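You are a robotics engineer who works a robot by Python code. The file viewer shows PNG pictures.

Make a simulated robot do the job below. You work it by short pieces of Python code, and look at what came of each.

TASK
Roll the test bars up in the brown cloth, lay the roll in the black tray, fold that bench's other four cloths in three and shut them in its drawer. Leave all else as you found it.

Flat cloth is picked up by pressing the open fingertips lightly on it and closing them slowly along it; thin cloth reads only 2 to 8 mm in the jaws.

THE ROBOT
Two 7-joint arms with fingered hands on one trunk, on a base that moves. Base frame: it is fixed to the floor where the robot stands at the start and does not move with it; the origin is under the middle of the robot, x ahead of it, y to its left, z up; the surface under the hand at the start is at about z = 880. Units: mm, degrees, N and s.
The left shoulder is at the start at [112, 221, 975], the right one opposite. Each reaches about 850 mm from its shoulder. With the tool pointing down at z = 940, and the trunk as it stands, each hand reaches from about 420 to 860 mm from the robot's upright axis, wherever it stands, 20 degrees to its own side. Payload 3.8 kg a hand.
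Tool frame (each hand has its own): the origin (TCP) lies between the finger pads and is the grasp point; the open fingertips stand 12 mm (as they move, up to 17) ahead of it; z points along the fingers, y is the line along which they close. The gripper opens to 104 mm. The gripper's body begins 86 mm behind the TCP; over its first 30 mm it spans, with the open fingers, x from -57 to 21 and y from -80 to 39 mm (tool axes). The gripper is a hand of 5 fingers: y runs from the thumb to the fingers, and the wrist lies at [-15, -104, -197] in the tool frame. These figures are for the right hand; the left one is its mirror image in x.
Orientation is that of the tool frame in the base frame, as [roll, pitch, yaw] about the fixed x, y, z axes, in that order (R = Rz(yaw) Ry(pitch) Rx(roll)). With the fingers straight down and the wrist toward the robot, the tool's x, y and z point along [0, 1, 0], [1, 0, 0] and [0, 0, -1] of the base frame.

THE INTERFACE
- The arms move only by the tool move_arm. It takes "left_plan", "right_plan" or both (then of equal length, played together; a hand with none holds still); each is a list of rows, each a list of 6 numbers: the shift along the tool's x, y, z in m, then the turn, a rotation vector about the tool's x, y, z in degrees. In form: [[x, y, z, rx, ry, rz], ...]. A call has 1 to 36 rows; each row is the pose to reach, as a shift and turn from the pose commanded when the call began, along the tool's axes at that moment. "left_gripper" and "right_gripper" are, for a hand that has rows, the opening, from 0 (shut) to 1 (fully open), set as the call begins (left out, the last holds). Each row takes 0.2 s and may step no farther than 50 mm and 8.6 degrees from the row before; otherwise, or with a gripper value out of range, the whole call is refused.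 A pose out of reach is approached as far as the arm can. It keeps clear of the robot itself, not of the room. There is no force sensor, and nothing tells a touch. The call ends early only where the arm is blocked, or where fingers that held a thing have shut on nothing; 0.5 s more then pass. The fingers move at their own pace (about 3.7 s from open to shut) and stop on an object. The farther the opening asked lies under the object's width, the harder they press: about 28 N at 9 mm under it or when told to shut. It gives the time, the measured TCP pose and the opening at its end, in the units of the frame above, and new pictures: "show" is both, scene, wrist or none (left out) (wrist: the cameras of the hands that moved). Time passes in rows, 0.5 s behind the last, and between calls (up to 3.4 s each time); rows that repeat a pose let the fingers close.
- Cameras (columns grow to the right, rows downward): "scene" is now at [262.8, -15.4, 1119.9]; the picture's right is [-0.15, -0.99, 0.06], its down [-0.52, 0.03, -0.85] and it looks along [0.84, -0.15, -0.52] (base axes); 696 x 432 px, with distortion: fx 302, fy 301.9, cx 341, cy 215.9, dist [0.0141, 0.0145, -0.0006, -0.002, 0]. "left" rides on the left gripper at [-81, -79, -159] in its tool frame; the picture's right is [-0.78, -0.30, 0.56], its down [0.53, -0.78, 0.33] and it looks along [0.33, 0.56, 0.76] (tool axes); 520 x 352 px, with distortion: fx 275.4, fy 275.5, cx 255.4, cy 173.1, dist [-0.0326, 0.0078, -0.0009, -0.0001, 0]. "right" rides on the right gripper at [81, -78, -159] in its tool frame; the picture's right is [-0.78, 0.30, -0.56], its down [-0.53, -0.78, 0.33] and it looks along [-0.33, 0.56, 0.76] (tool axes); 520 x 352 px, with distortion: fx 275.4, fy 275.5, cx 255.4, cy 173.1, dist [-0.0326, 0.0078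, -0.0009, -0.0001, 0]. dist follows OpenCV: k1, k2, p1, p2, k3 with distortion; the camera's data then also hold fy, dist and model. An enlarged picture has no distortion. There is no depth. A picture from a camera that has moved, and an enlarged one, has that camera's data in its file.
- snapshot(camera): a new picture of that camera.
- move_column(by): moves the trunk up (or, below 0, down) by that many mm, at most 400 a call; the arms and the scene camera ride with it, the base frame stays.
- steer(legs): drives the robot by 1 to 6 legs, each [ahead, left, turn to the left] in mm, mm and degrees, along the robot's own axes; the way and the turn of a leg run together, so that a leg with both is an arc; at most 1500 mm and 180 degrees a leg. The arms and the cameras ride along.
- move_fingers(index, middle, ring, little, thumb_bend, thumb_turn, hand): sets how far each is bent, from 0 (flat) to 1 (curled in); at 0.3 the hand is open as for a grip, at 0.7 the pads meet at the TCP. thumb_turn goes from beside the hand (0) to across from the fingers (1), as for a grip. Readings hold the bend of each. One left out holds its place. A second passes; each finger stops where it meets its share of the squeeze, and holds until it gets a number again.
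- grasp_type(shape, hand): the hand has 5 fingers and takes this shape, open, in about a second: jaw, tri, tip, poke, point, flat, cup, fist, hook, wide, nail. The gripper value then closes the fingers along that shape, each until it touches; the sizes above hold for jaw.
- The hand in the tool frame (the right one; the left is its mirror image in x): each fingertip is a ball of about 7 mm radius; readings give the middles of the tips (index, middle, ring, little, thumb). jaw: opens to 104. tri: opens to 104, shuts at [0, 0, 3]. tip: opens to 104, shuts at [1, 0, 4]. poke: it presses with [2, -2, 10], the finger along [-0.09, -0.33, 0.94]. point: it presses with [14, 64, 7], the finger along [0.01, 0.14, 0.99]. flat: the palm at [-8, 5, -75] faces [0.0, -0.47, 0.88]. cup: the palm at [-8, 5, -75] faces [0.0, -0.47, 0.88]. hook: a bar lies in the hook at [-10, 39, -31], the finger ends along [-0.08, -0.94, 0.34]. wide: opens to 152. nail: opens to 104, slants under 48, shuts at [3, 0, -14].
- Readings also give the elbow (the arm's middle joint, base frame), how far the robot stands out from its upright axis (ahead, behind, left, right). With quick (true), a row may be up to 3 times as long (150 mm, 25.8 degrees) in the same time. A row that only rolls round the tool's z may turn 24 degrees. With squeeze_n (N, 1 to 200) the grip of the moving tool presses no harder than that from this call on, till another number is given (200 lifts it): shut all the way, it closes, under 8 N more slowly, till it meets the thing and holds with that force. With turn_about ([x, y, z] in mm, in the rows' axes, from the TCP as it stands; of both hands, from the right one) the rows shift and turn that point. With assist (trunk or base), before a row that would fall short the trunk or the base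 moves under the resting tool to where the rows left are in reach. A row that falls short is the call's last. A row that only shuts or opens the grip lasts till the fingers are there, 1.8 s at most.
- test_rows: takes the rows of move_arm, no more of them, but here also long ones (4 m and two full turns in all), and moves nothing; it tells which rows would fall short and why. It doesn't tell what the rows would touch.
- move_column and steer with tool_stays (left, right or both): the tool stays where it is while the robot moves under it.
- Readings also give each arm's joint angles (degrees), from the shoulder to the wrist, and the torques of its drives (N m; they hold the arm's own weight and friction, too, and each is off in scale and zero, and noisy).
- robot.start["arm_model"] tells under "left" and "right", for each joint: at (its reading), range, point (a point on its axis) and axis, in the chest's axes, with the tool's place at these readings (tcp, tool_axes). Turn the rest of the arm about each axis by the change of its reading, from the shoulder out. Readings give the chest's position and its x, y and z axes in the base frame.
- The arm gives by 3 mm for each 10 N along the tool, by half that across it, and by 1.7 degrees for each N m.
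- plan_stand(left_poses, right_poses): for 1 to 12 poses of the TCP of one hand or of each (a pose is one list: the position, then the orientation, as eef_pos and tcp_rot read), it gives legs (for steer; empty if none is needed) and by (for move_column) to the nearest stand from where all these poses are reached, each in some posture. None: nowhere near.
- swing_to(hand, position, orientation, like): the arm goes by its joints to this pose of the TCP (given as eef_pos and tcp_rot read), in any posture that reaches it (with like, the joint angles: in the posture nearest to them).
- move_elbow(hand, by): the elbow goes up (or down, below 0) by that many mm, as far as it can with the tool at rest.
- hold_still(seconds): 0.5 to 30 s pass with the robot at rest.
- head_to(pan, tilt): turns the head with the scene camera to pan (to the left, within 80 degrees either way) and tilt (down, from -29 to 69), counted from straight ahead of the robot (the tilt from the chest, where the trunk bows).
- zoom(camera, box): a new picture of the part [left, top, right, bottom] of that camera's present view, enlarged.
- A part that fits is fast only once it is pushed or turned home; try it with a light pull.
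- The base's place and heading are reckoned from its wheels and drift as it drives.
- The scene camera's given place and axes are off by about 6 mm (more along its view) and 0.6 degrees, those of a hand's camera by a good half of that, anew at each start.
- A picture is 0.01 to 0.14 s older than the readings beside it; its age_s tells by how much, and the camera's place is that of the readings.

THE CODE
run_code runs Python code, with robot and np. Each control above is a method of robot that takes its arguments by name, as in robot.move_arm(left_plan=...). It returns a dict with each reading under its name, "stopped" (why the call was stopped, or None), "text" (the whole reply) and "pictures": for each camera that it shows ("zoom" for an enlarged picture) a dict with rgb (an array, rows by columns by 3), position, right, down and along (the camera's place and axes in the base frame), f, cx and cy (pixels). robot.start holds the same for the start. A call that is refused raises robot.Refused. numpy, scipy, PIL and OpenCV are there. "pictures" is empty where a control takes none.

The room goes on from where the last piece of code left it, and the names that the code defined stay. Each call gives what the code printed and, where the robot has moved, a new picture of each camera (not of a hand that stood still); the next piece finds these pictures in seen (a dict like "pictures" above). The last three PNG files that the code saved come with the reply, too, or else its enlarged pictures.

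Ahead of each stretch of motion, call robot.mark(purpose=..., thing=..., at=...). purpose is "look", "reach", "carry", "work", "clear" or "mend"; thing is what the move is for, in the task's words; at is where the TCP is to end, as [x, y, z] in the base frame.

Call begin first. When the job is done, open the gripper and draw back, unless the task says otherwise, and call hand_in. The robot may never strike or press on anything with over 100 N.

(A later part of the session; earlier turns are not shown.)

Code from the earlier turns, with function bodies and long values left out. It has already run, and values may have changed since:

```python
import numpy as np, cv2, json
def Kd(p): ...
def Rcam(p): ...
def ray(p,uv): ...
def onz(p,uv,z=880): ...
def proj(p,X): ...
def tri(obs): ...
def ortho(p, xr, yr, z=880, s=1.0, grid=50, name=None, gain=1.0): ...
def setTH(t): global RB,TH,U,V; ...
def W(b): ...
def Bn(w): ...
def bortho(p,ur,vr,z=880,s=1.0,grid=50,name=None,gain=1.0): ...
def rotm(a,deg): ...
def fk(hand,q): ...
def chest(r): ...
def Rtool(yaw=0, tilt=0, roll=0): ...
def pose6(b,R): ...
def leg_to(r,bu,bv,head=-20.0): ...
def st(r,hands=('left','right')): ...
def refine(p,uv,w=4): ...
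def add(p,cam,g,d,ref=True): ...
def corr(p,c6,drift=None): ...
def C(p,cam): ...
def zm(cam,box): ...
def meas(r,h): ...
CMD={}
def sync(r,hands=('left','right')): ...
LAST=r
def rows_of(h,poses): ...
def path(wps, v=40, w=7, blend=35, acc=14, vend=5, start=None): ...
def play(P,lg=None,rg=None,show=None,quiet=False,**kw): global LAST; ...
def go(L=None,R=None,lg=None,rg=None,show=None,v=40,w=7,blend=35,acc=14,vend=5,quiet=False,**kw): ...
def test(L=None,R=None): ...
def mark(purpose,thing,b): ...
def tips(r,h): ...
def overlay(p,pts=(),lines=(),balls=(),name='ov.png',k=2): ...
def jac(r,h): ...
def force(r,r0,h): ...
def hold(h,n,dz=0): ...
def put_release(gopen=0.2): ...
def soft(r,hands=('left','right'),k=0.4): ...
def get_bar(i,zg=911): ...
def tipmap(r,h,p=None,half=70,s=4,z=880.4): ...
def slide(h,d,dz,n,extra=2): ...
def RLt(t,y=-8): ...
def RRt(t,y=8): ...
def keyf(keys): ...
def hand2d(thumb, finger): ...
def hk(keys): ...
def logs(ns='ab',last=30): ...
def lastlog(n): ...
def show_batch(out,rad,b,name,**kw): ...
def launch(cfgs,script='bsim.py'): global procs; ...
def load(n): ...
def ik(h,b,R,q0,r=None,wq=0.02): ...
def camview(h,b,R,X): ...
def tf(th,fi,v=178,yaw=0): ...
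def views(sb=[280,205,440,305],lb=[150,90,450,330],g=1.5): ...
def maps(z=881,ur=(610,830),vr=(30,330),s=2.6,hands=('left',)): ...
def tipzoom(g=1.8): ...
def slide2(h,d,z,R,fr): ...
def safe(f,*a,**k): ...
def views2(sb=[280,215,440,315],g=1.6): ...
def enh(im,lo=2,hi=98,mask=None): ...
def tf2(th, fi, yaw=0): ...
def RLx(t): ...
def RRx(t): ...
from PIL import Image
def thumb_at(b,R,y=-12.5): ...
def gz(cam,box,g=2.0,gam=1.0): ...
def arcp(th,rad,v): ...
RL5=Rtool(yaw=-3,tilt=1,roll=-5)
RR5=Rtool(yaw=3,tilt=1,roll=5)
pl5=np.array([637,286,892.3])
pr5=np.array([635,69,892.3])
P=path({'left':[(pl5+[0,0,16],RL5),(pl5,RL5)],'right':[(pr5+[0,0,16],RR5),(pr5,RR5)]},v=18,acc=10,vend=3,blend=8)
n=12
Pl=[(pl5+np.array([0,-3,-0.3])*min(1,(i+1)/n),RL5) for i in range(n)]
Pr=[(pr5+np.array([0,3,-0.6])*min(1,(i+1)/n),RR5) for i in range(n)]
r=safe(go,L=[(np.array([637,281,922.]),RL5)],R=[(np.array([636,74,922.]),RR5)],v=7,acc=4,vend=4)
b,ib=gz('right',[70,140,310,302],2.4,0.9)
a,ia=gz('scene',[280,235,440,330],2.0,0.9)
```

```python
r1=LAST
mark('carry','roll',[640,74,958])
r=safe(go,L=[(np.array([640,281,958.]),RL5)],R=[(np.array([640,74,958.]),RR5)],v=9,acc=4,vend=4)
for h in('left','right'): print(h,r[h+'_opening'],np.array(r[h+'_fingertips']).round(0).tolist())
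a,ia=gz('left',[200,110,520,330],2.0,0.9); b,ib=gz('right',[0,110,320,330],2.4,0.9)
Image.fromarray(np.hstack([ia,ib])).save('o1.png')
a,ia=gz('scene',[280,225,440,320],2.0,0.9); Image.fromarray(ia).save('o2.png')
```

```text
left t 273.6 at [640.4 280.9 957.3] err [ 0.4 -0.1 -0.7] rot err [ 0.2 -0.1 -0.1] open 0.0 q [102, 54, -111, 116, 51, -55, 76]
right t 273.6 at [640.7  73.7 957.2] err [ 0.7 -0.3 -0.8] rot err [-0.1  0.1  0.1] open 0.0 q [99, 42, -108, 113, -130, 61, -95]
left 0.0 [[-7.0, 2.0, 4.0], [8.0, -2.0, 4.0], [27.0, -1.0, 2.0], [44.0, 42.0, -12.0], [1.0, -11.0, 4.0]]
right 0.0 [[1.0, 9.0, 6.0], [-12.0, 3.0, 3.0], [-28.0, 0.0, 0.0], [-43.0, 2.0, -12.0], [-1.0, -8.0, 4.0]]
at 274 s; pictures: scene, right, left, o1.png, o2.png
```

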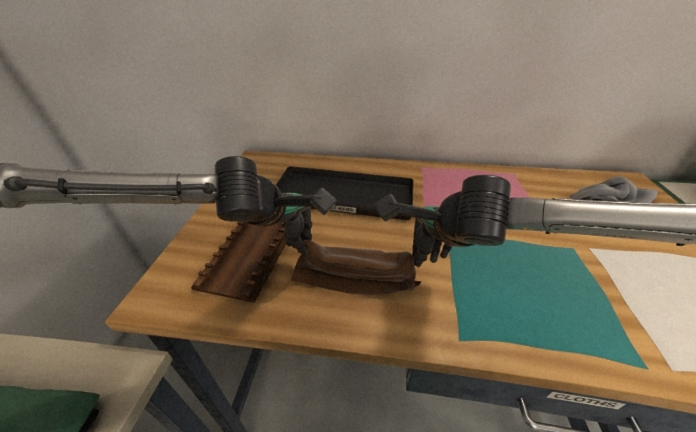

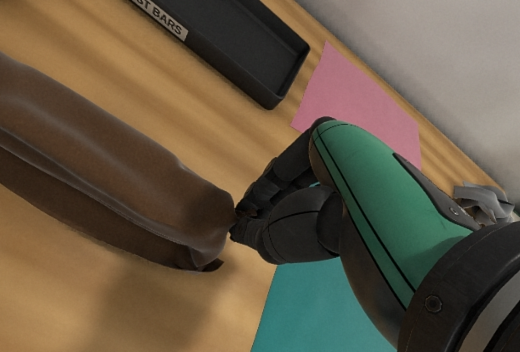

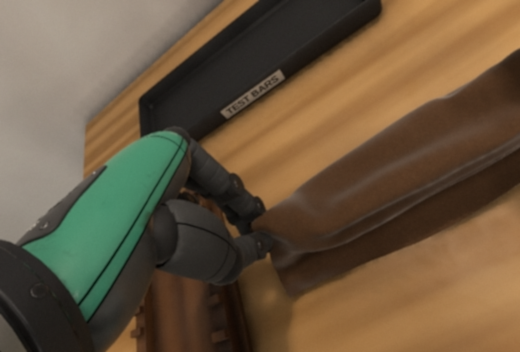

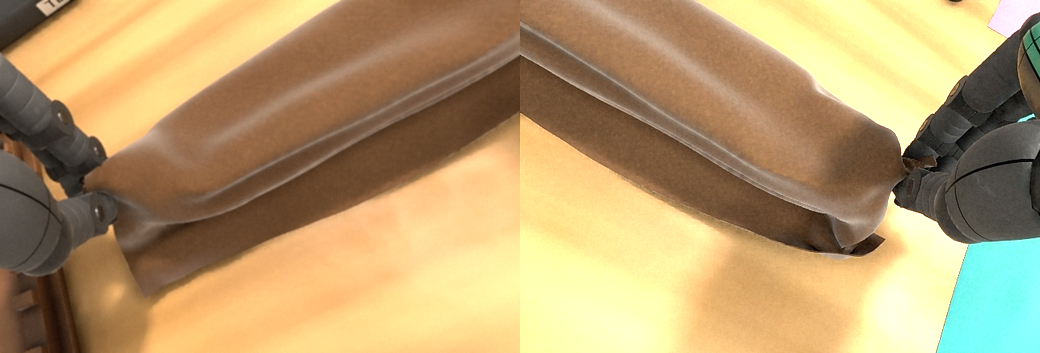

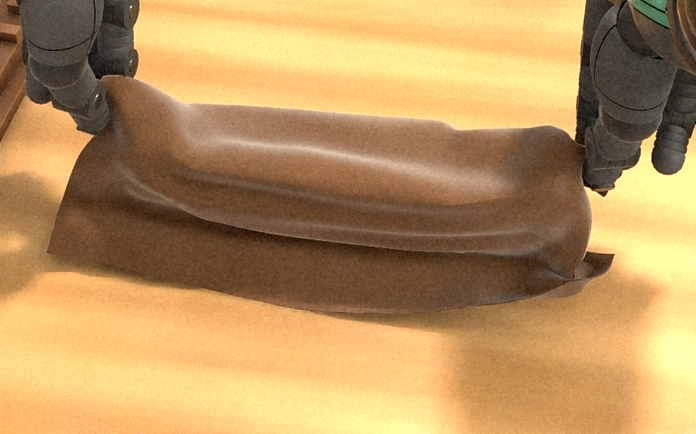

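```python
RL6=Rtool(yaw=-3,tilt=14,roll=-5); RR6=Rtool(yaw=3,tilt=14,roll=5)
for u,z in((935,985),(935,960),(900,960),(880,915)):
    print(u,z); test(L=[(np.array([u,281+55,z]),RL6)],R=[(np.array([u,74+55,z]),RR6)])
print(LAST['chest position'],LAST['chest axes'],LAST['stands out'],robot.start['stands out'])
```

```text
935 985
left hand would fall short: row 1 (row 1: the arm is stretched; short by 8.0 mm and 0.0 degrees; the last pose is in reach with the trunk moved by -50.0 mm; with assist the robot looks for a place from which the rows are in reach)
right hand would fall short: row 1 (row 1: the arm is stretched; short by 32.0 mm and 1.0 degrees; the last pose is in reach with the trunk moved by -100.0 mm; with assist the robot looks for a place from which the rows are in reach)
left fingertips at the last pose, as now bent (base frame): [[993.0, -11.0, 983.0], [995.0, 4.0, 982.0], [1003.0, 21.0, 982.0], [1045.0, 23.0, 1004.0], [984.0, 1.0, 980.0]]
right fingertips at the last pose, as now bent (base frame): [[933.0, -200.0, 982.0], [923.0, -210.0, 981.0], [915.0, -225.0, 982.0], [909.0, -240.0, 993.0], [917.0, -197.0, 979.0]]
935 960
left hand would fall short: row 1 (row 1: the arm is stretched; short by 12.0 mm and 1.0 degrees; the last pose is in reach with the trunk moved by -150.0 mm; with assist the robot looks for a place from which the rows are in reach)
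right hand would fall short: row 1 (row 1: the arm is stretched; short by 35.0 mm and 2.0 degrees; the last pose is in reach with the trunk moved by -100.0 mm; with assist the robot looks for a place from which the rows are in reach)
left fingertips at the last pose, as now bent (base frame): [[993.0, -11.0, 958.0], [995.0, 4.0, 957.0], [1003.0, 21.0, 957.0], [1045.0, 23.0, 979.0], [984.0, 1.0, 955.0]]
right fingertips at the last pose, as now bent (base frame): [[933.0, -200.0, 957.0], [923.0, -210.0, 956.0], [915.0, -225.0, 957.0], [909.0, -240.0, 968.0], [917.0, -197.0, 954.0]]
900 960
every row is in reach
left fingertips at the last pose, as now bent (base frame): [[960.0, 1.0, 958.0], [962.0, 16.0, 957.0], [970.0, 33.0, 957.0], [1013.0, 35.0, 979.0], [951.0, 13.0, 955.0]]
right fingertips at the last pose, as now bent (base frame): [[900.0, -188.0, 957.0], [890.0, -198.0, 956.0], [882.0, -213.0, 957.0], [876.0, -228.0, 968.0], [884.0, -185.0, 954.0]]
880 915
every row is in reach
left fingertips at the last pose, as now bent (base frame): [[942.0, 8.0, 913.0], [943.0, 23.0, 911.0], [951.0, 40.0, 912.0], [994.0, 41.0, 934.0], [933.0, 19.0, 910.0]]
right fingertips at the last pose, as now bent (base frame): [[881.0, -181.0, 912.0], [871.0, -191.0, 911.0], [863.0, -206.0, 912.0], [857.0, -221.0, 923.0], [865.0, -178.0, 909.0]]
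[163.8, 85.6, 1225.5] [[0.941, -0.3313, -0.0691], [0.3321, 0.9433, 0.0], [0.0652, -0.0229, 0.9976]] [560.0, 370.0, 520.0, 460.0] [660.0, 320.0, 550.0, 420.0]
at 274 s; pictures: scene
```

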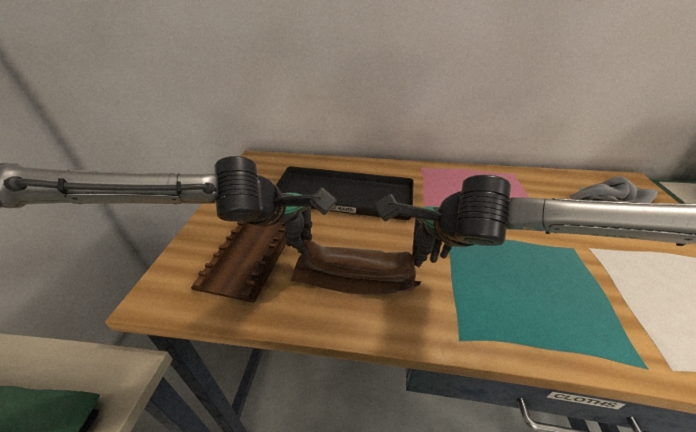

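```python
mark('look','bench',CMD['right'][0])
r=robot.head_to(pan=0,tilt=66); LAST=r
p=C(r['pictures']['scene'],'scene'); pdown=p
Image.fromarray(np.clip(p['rgb']*1.8,0,255).astype(np.uint8)).resize((1392,864),Image.LANCZOS).save('o1.png')
print(Bn(p['position']))
for h in('left','right'): print(h,r[h+'_opening'],np.array(r[h+'_fingertips']).round(0).tolist())
```

```text
[ 219.21852334  134.66101513 1320.81204864]
left 0.0 [[-7.0, 2.0, 4.0], [8.0, -2.0, 4.0], [27.0, -1.0, 2.0], [44.0, 42.0, -12.0], [1.0, -11.0, 4.0]]
right 0.0 [[1.0, 9.0, 6.0], [-12.0, 3.0, 3.0], [-28.0, 0.0, 0.0], [-43.0, 2.0, -12.0], [-1.0, -8.0, 4.0]]
at 275 s; pictures: scene, o1.png
```

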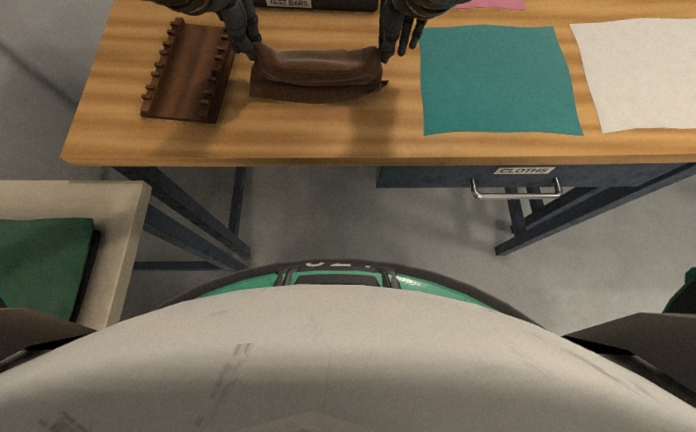

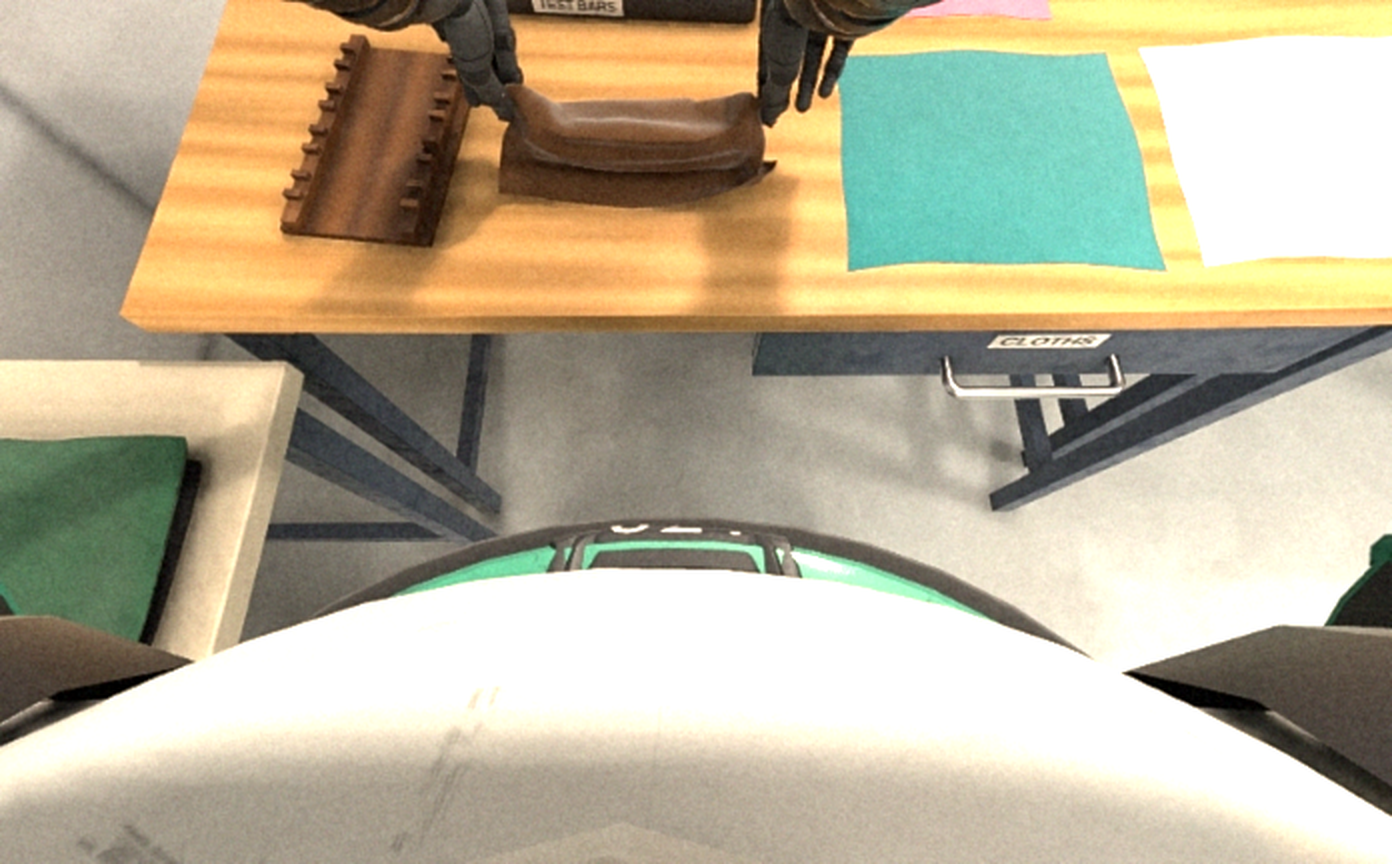

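```python
DR1=zm('scene',[450,150,590,237]); DR1b=zm('scene',[360,100,696,308])
Image.fromarray(np.clip(DR1['rgb']*2.0,0,255).astype(np.uint8)).save('o1.png'); Image.fromarray(np.clip(DR1b['rgb']*2.2,0,255).astype(np.uint8)).save('o2.png')
a,ia=gz('scene',[235,20,405,125],2.0,0.9); Image.fromarray(ia).save('o3.png')
```

```text
at 275 s; pictures: o1.png, o2.png, o3.png
```

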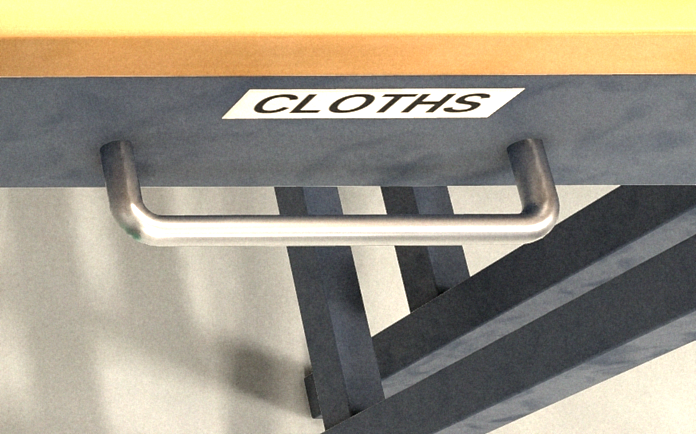

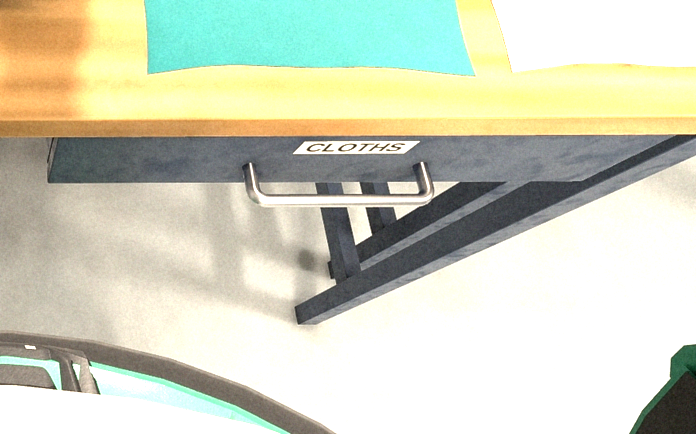

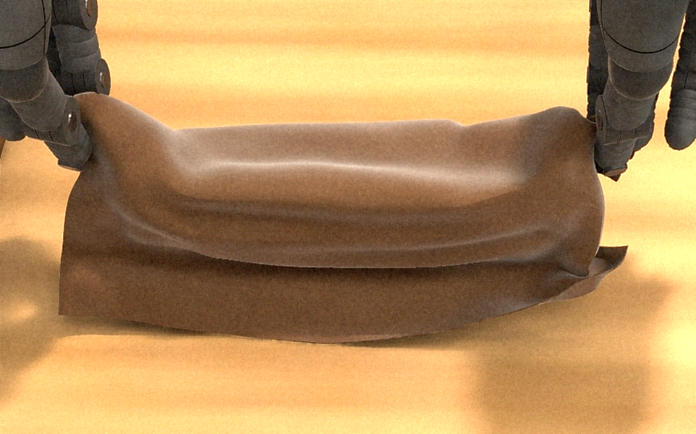

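```python
mark('carry','roll',[750,94,958])
r=robot.head_to(pan=3,tilt=38); LAST=r
lg_=leg_to(r,242,158); print(lg_)
r=robot.steer(legs=[lg_]); LAST=r; print(r['stopped']); st(r); sync(r)
for h in('left','right'): print(h,r[h+'_opening'],np.array(r[h+'_fingertips']).round(0).tolist())
p=C(r['pictures']['scene'],'scene')
Image.fromarray(bortho(p,(560,1060),(-50,550),z=904,s=1.8,grid=50,gain=2.0)).save('o1.png')
```

```text
[109.68525098444682, 19.51930684352525, -0.6000000000000014]
None
t 278.5 stop None base [243.9 153.4] -19.6 chest z 1225.8
left [751.2 298.4 958.2] y [ 1.   -0.06  0.02] z [ 0.02 -0.08 -1.  ] open 0.0 q [101.7, 53.8, -111.1, 115.8, 51.0, -54.7, 75.8] elb [ 467.  599. 1239.]
right [750.2  91.5 958.2] y [1.   0.05 0.02] z [ 0.01  0.09 -1.  ] open 0.0 q [99.4, 41.5, -108.1, 112.7, -130.4, 61.2, -95.1] elb [ 514. -235. 1237.]
left 0.0 [[-7.0, 2.0, 4.0], [8.0, -2.0, 4.0], [27.0, -1.0, 2.0], [43.0, 41.0, -12.0], [1.0, -11.0, 4.0]]
right 0.0 [[1.0, 9.0, 6.0], [-12.0, 3.0, 3.0], [-28.0, 0.0, 0.0], [-43.0, 2.0, -12.0], [-1.0, -8.0, 4.0]]
at 279 s; pictures: scene, right, left, o1.png
```

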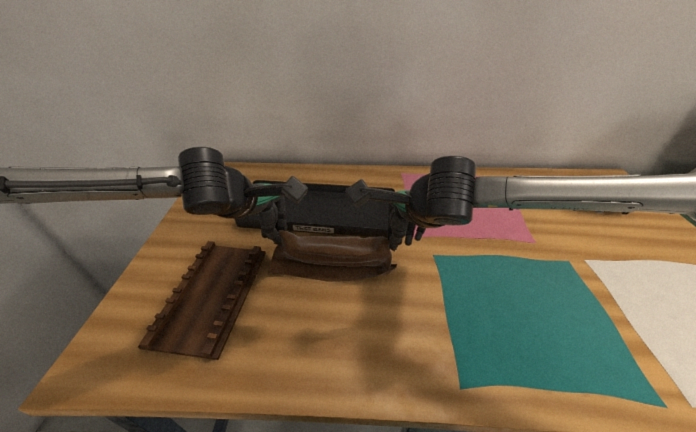

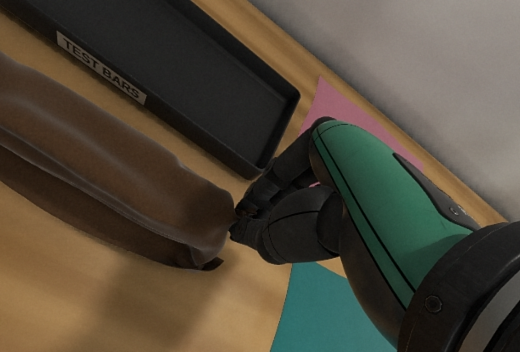

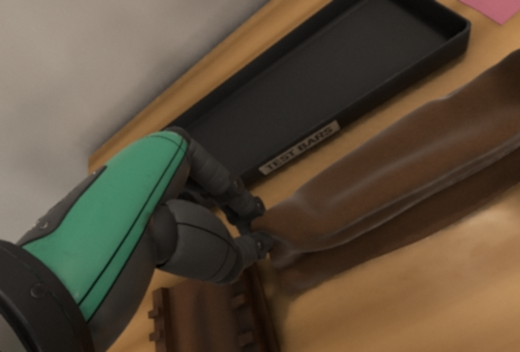

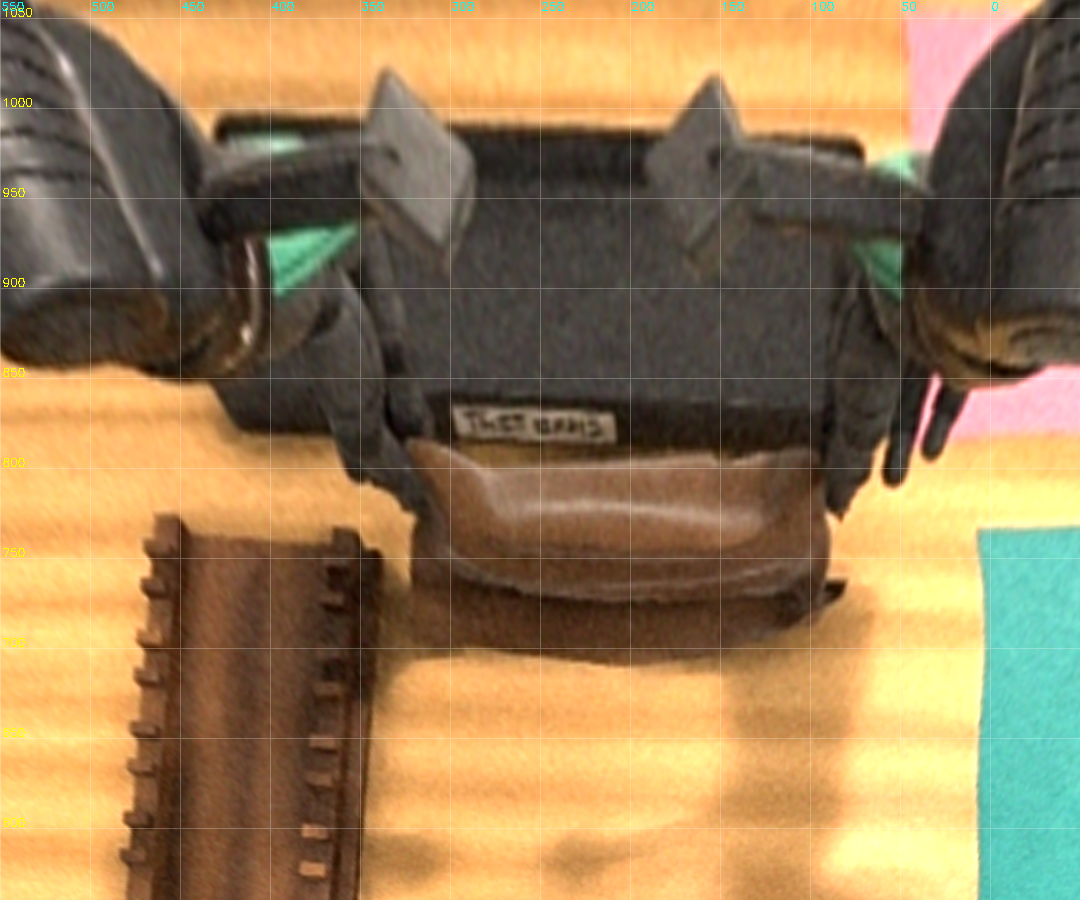

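```python
RL6=Rtool(yaw=-3,tilt=7,roll=-5); RR6=Rtool(yaw=3,tilt=7,roll=5)
def both(u,vc,z,half=103.5): return (np.array([u+2,vc+half,z]),RL6),(np.array([u-2,vc-half,z]),RR6)
w=[both(800,203,994),both(915,246,994),both(952,246,968)]
P=path({'left':[a for a,b in w],'right':[b for a,b in w]},v=20,acc=5,vend=4,blend=30)
test(L=P['left'],R=P['right'])
```

```text
every row is in reach
left fingertips at the last pose, as now bent (base frame): [[1017.0, -5.0, 964.0], [1018.0, 9.0, 963.0], [1026.0, 26.0, 964.0], [1070.0, 27.0, 980.0], [1007.0, 6.0, 963.0]]
right fingertips at the last pose, as now bent (base frame): [[952.0, -192.0, 963.0], [942.0, -202.0, 963.0], [934.0, -218.0, 965.0], [930.0, -233.0, 975.0], [936.0, -190.0, 962.0]]
at 282 s; pictures: scene
```

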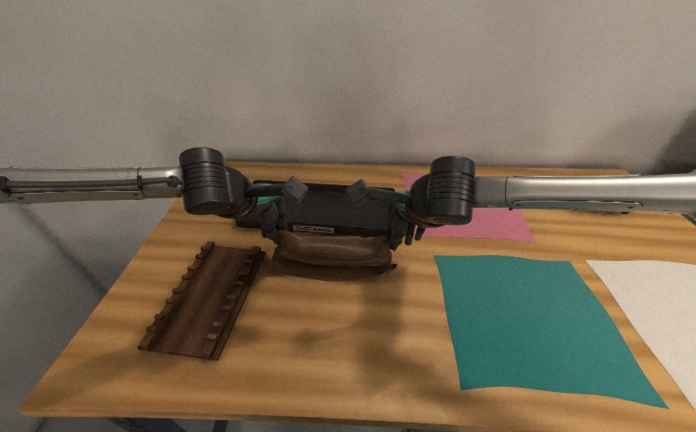

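```python
mark('carry','roll',[895,143,905])
r=safe(play,P)
for h in('left','right'): print(h,r[h+'_opening'],np.array(r[h+'_fingertips']).round(0).tolist())
a,ia=gz('left',[170,90,520,330],2.4,0.85); b,ib=gz('right',[0,90,350,330],2.6,0.85)
Image.fromarray(np.hstack([ia,ib])).save('o1.png')
a,ia=gz('scene',[230,155,400,260],2.6,0.85); Image.fromarray(ia).save('o2.png')
```

```text
left t 286.1 at [956.1 349.6 965.8] err [ 2.1  0.1 -2.2] rot err [-0.1  0.  -0. ] open 0.0 q [95, 33, -106, 63, 74, -36, 42]
right t 286.1 at [950.7 142.5 967.8] err [ 0.7  0.  -0.2] rot err [0.2 0.1 0.1] open 0.0 q [92, 12, -102, 55, -118, 45, -121]
left 0.0 [[-7.0, 2.0, 4.0], [8.0, -2.0, 4.0], [27.0, -1.0, 2.0], [43.0, 41.0, -12.0], [1.0, -11.0, 4.0]]
right 0.0 [[1.0, 9.0, 6.0], [-12.0, 3.0, 3.0], [-28.0, 0.0, 0.0], [-43.0, 2.0, -12.0], [-1.0, -8.0, 4.0]]
at 287 s; pictures: scene, right, left, o1.png, o2.png
```

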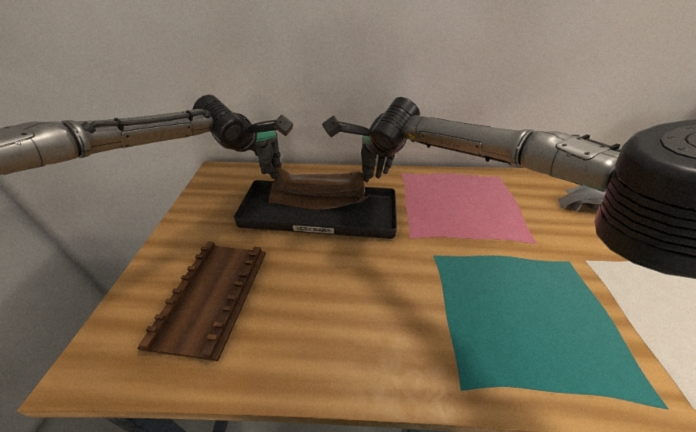

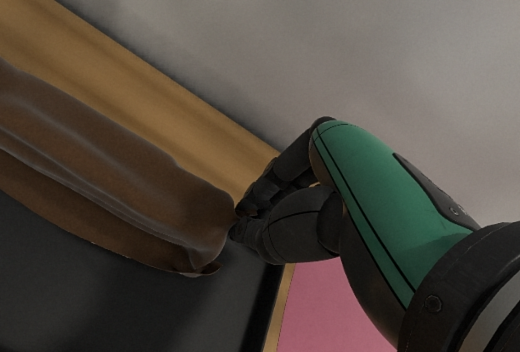

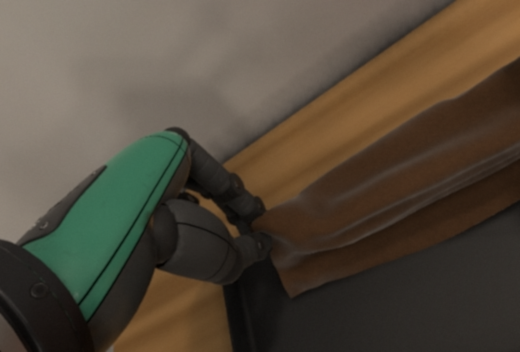

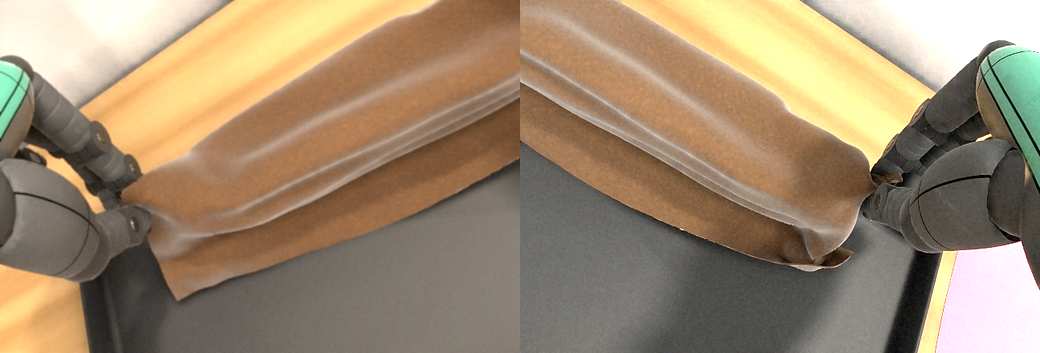

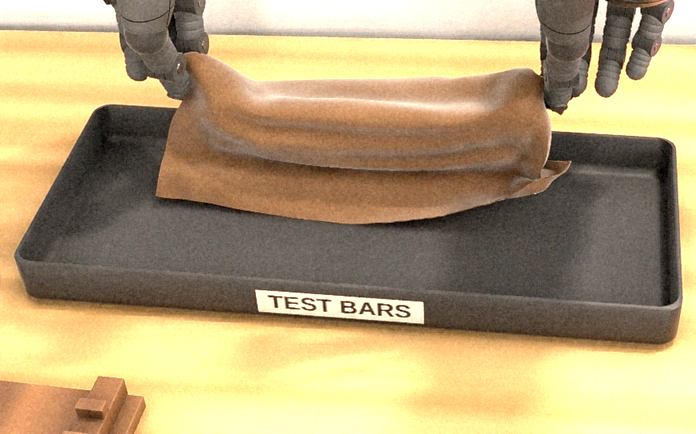

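```python
zl,_=gz('left',[170,90,520,330]); zr,_=gz('right',[0,90,350,330]); zs,_=gz('scene',[230,155,400,260])
def btri(obs):
    o=tri(obs); 
    return (Bn(o[0]).round(1),o[1:]) if isinstance(o,tuple) else Bn(o).round(1)
print('left corner',btri([(zs,(157,196)),(zl,(178,300))]))
print('right corner',btri([(zs,(571,161)),(zr,(853-520,251))]))
def curve_match(pa,ca,pb,cb,zs_=np.arange(875,975,0.5)):
    cb=np.array(cb,float); t=np.linspace(0,len(cb)-1,400); cbd=np.c_[np.interp(t,np.arange(len(cb)),cb[:,0]),np.interp(t,np.arange(len(cb)),cb[:,1])]
    out=[]
    for uv in ca:
        X=np.array([onz(pa,uv,z) for z in zs_]); q=proj(pb,X)
        d=np.linalg.norm(q[:,None]-cbd[None],axis=2).min(1); i=d.argmin(); out.append(np.r_[Bn(X[i]),d[i]])
    return np.array(out).round(1)
print(curve_match(zs,[(200,201),(270,213),(340,223),(400,222)],zl,[(178,300),(215,280),(280,263),(360,240),(440,210),(519,168)]))
print(curve_match(zs,[(270,213),(340,223),(400,222),(470,208)],zr,[(0,133),(60,176),(130,213),(200,243),(270,268)]))
```

```text
left corner (array([925.6, 375.6, 887.6]), ([1.5, 1.5],))
right corner (array([936.3, 132.2, 918.5]), ([0.2, 0.2],))
[[9.274e+02 3.520e+02 8.840e+02 3.000e-01]
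 [9.202e+02 3.084e+02 8.830e+02 3.000e-01]
 [9.139e+02 2.657e+02 8.830e+02 4.000e-01]
 [9.095e+02 2.296e+02 8.895e+02 5.000e-01]]
[[9.273e+02 3.103e+02 8.770e+02 8.200e+00]
 [9.191e+02 2.667e+02 8.785e+02 3.000e-01]
 [9.171e+02 2.306e+02 8.830e+02 4.000e-01]
 [9.158e+02 1.894e+02 8.970e+02 3.000e-01]]
at 290 s; pictures: 453_zoom.png, 454_zoom.png, 455_zoom.png
```

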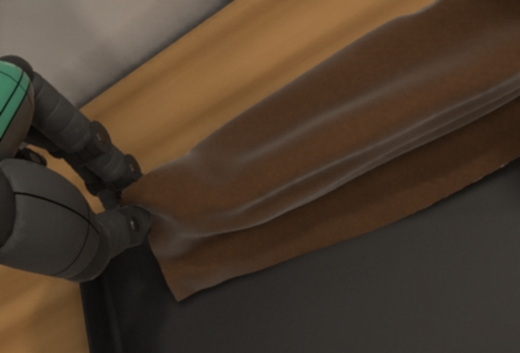

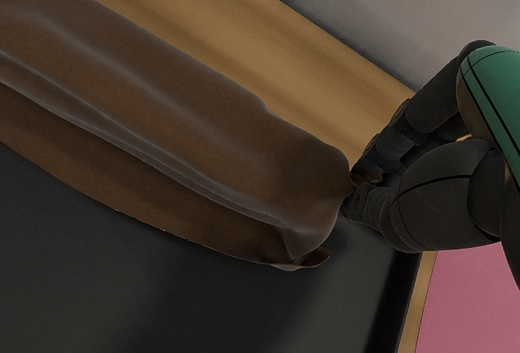

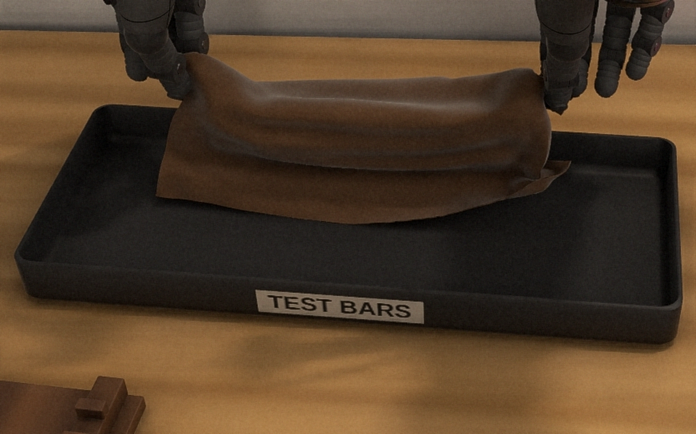

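```python
w=[both(972,246,970),both(948,246,959),both(918,246,941),both(902,246,926)]
P=path({'left':[a for a,b in w],'right':[b for a,b in w]},v=11,acc=4,vend=4,blend=[5,15,15])
test(L=P['left'],R=P['right'])
r=safe(play,P)
for h in('left','right'): print(h,r[h+'_opening'],np.array(r[h+'_fingertips']).round(0).tolist())
a,ia=gz('left',[170,90,520,330],2.4,0.85); b,ib=gz('right',[0,90,350,330],2.6,0.85)
Image.fromarray(np.hstack([ia,ib])).save('o1.png')
a,ia=gz('scene',[230,155,400,260],2.6,0.85); Image.fromarray(ia).save('o2.png')
```

```text
every row is in reach
left fingertips at the last pose, as now bent (base frame): [[970.0, 12.0, 922.0], [971.0, 26.0, 921.0], [979.0, 44.0, 922.0], [1023.0, 44.0, 938.0], [960.0, 23.0, 921.0]]
right fingertips at the last pose, as now bent (base frame): [[905.0, -175.0, 921.0], [895.0, -185.0, 921.0], [887.0, -201.0, 923.0], [883.0, -216.0, 933.0], [889.0, -173.0, 920.0]]
left t 297.0 at [904.7 349.2 925.3] err [ 0.7 -0.3 -0.7] rot err [-0. -0. -0.] open 0.0 q [94, 41, -110, 79, 59, -35, 59]
right t 297.0 at [900.5 142.3 925.2] err [ 0.5 -0.2 -0.8] rot err [0.2 0.1 0.1] open 0.0 q [91, 19, -106, 72, -129, 47, -106]
left 0.0 [[-7.0, 2.0, 4.0], [8.0, -2.0, 4.0], [27.0, -1.0, 2.0], [43.0, 41.0, -12.0], [1.0, -11.0, 4.0]]
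right 0.0 [[1.0, 9.0, 6.0], [-12.0, 3.0, 3.0], [-28.0, 0.0, 0.0], [-43.0, 2.0, -12.0], [-1.0, -8.0, 4.0]]
at 298 s; pictures: scene, right, left, o1.png, o2.png
```

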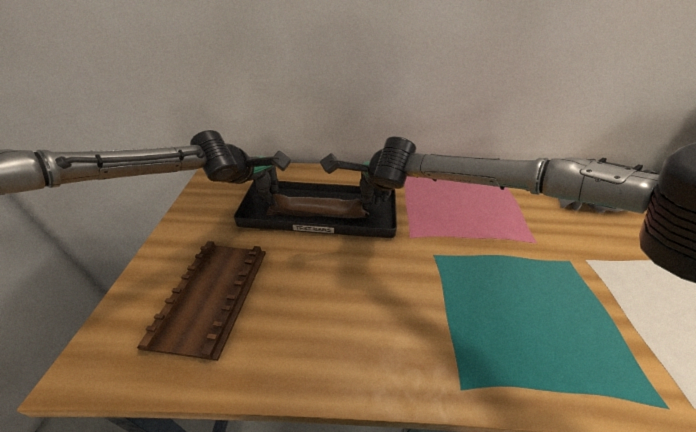

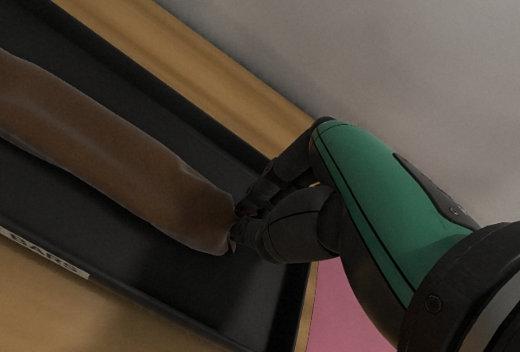

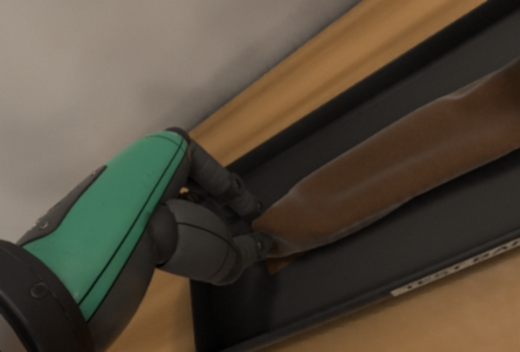

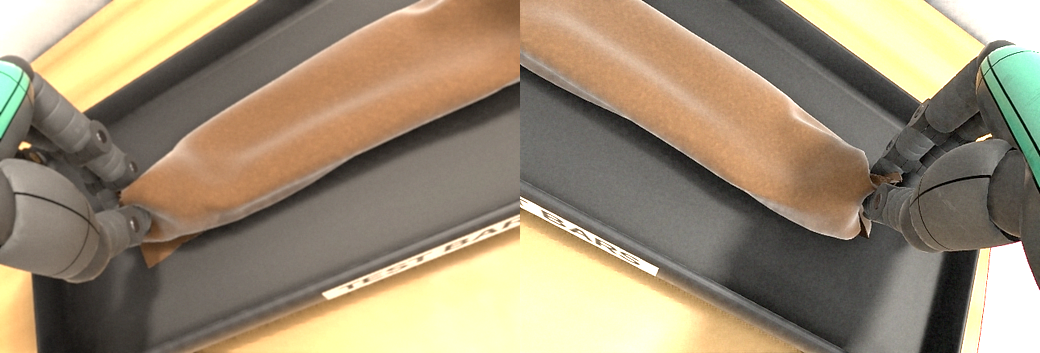

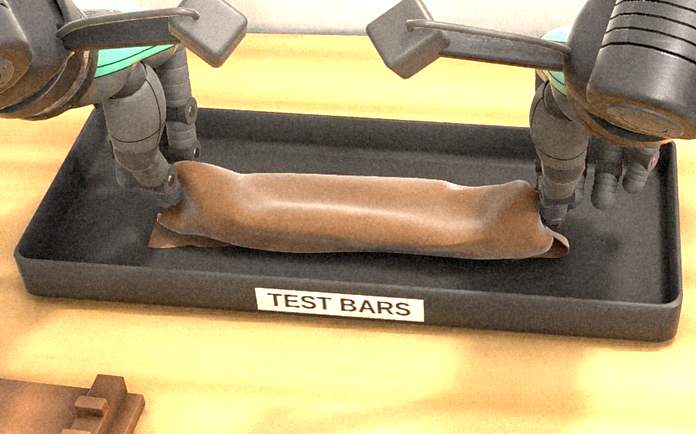

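```python
zl,il=gz('left',[240,200,370,288],2.8,0.8); zr,ir=gz('right',[150,190,280,278],3.0,0.8)
Image.fromarray(np.hstack([il,ir])).save('o1.png')
zs,is_=gz('scene',[255,185,325,229],2.8,0.8); zs2,is2=gz('scene',[315,185,385,229],2.8,0.8)
Image.fromarray(np.hstack([is_,is2])).save('o2.png')
```

```text
at 301 s; pictures: o1.png, o2.png
```

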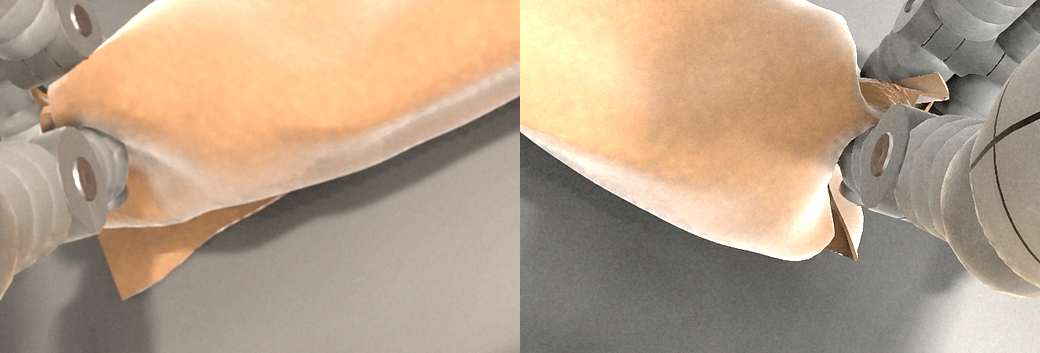

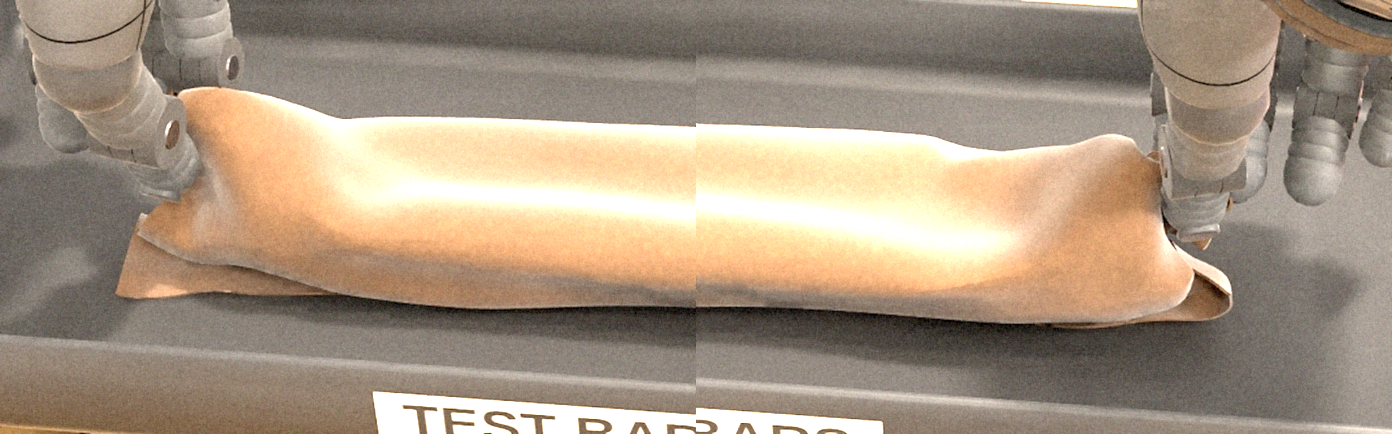

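```python
def both2(u,vc,z,tilt,half=103.5): return (np.array([u+2,vc+half,z]),Rtool(yaw=-3,tilt=tilt,roll=-5)),(np.array([u-2,vc-half,z]),Rtool(yaw=3,tilt=tilt,roll=5))
for u,vc,z,t in((1030,230,990,25),(1030,230,960,25),(1030,230,990,32),(1030,230,955,32),(1010,230,990,20)):
    a,b=both2(u,vc,z,t); print(u,vc,z,t); 
    tx=robot.test_rows(left_plan=rows_of('left',[a]),right_plan=rows_of('right',[b]))['text']; print('   ',[l[:170] for l in tx.split('\n') if 'fingertips' not in l])
print(robot.start['arm_model']['right'].keys() if isinstance(robot.start['arm_model']['right'],dict) else type(robot.start['arm_model']['right']))
```

```text
1030 230 990 25
    ['every row is in reach']
1030 230 960 25
    ['every row is in reach']
1030 230 990 32
    ['every row is in reach']
1030 230 955 32
    ['every row is in reach']
1010 230 990 20
    ['every row is in reach']
dict_keys(['at', 'range', 'point', 'axis', 'slides', 'tcp', 'tool_axes'])
at 301 s; pictures: scene
```

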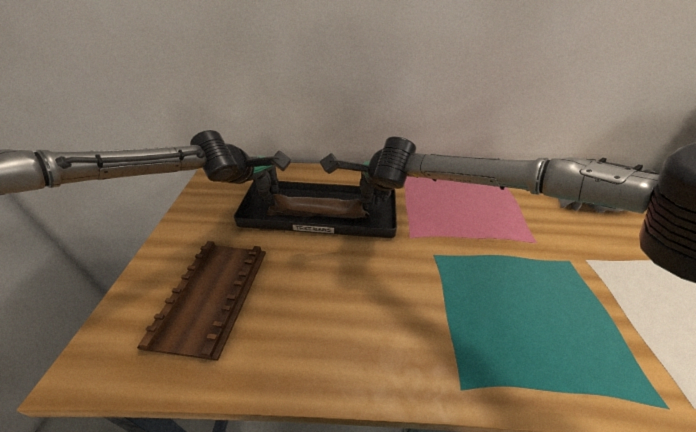

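```python
w=[both2(935,244,997,10),both2(1032,240,999,21),both2(1032,240,972,21)]
P=path({'left':[a for a,b in w],'right':[b for a,b in w]},v=17,w=3,acc=5,vend=4,blend=[30,14])
tx=robot.test_rows(left_plan=rows_of('left',P['left']),right_plan=rows_of('right',P['right']))['text']; print(tx[:200])
if 'every row is in reach' in tx:
    mark('mend','roll',[1030,137,972])
    r=safe(play,P)
    for h in('left','right'): print(h,r[h+'_opening'],np.array(r[h+'_fingertips']).round(0).tolist())
    zl,ia=gz('left',[170,90,520,330],2.4,0.85); zr,ib=gz('right',[0,90,350,330],2.6,0.85)
    Image.fromarray(np.hstack([ia,ib])).save('o1.png')
    zs,ia=gz('scene',[240,130,400,230],2.6,0.85); Image.fromarray(ia).save('o2.png')
```

```text
every row is in reach
left fingertips at the last pose, as now bent (base frame): [[1090.0, -39.0, 969.0], [1092.0, -24.0, 967.0], [1100.0, -7.0, 967.0], [1139.0, -3.0, 993.0], [1082.0, -28.0, 964.0]]
left t 303.9 at [1035.2  342.6  970.1] err [ 1.2 -0.9 -1.9] rot err [-0.1  0.3 -0.2] open 0.0 q [88, 20, -102, 39, 70, -22, 39]
right t 303.9 at [1030.7  136.8  970.2] err [ 0.7  0.3 -1.8] rot err [0.2 0.1 0.1] open 0.0 q [86, -2, -102, 24, -123, 28, -126]
left 0.0 [[-7.0, 2.0, 4.0], [8.0, -2.0, 4.0], [27.0, -1.0, 2.0], [43.0, 41.0, -12.0], [1.0, -11.0, 4.0]]
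right 0.0 [[1.0, 9.0, 6.0], [-12.0, 3.0, 3.0], [-28.0, 0.0, 0.0], [-43.0, 2.0, -12.0], [-1.0, -8.0, 4.0]]
at 304 s; pictures: scene, right, left, o1.png, o2.png
```

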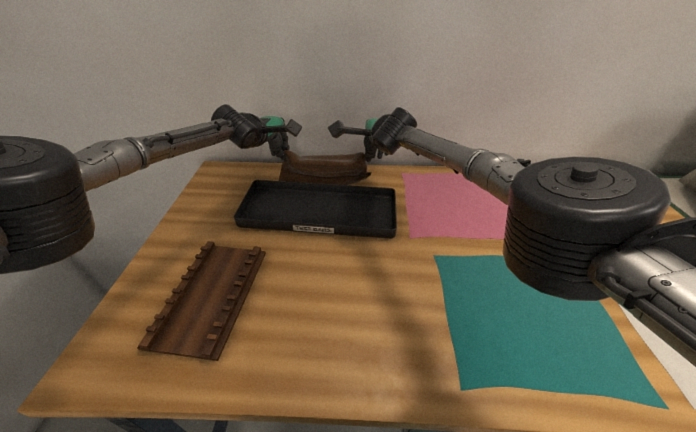

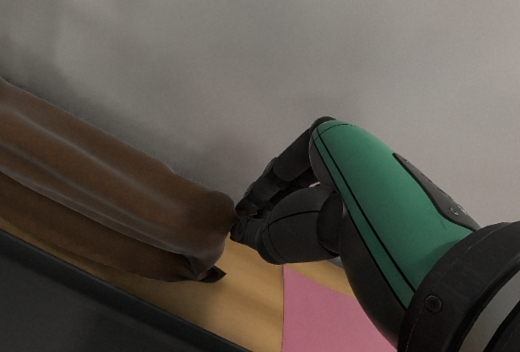

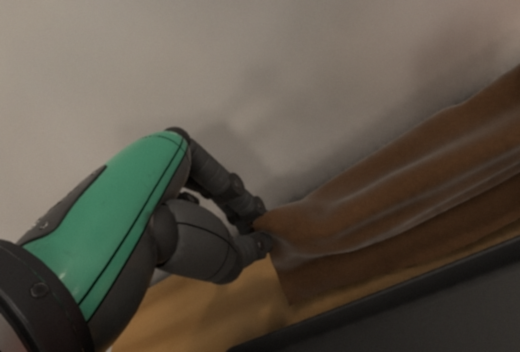

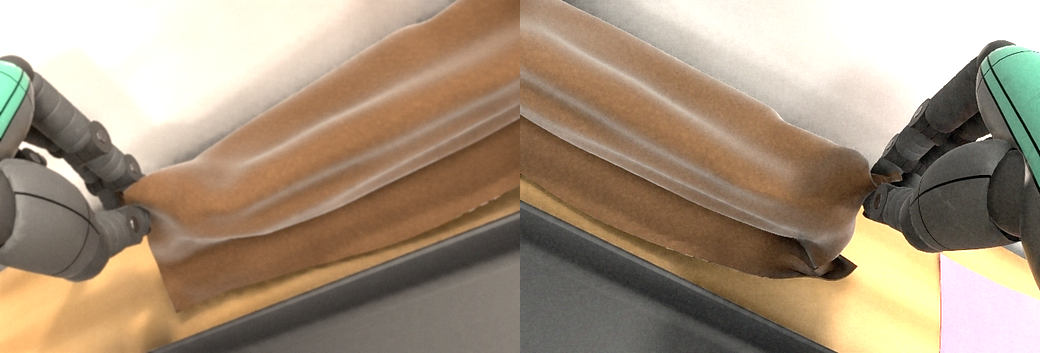

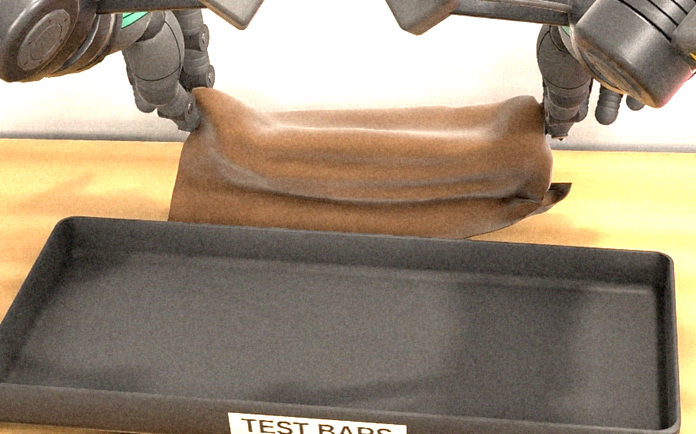

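```python
w=[both2(1022,240,958,20),both2(972,241,955,16),both2(952,242,936,12),both2(922,243,922,6)]
P=path({'left':[a for a,b in w],'right':[b for a,b in w]},v=12,w=3,acc=4,vend=4,blend=[10,10,10])
mark('carry','roll',[912,140,903])
r=safe(play,P)
for h in('left','right'): print(h,r[h+'_opening'],np.array(r[h+'_fingertips']).round(0).tolist())
zl,ia=gz('left',[170,60,520,300],2.4,0.85); zr,ib=gz('right',[0,60,350,300],2.6,0.85)
Image.fromarray(np.hstack([ia,ib])).save('o1.png')
zs,ia=gz('scene',[230,155,400,260],2.6,0.85); Image.fromarray(ia).save('o2.png')
```

```text
left t 307.5 at [925.1 346.2 921.5] err [ 1.1 -0.3 -0.5] rot err [-0.1  0.1  0.1] open 0.0 q [93, 36, -110, 70, 66, -34, 52]
right t 307.5 at [921.1 139.1 922.4] err [ 1.1 -0.4  0.4] rot err [-0.1 -0.1 -0.2] open 0.0 q [88, 16, -102, 63, -127, 46, -113]
left 0.0 [[-7.0, 2.0, 4.0], [8.0, -2.0, 4.0], [27.0, -1.0, 2.0], [43.0, 41.0, -12.0], [1.0, -11.0, 4.0]]
right 0.0 [[1.0, 9.0, 6.0], [-12.0, 3.0, 3.0], [-28.0, 0.0, 0.0], [-43.0, 2.0, -12.0], [-1.0, -6.0, 3.0]]
at 308 s; pictures: scene, right, left, o1.png, o2.png
```

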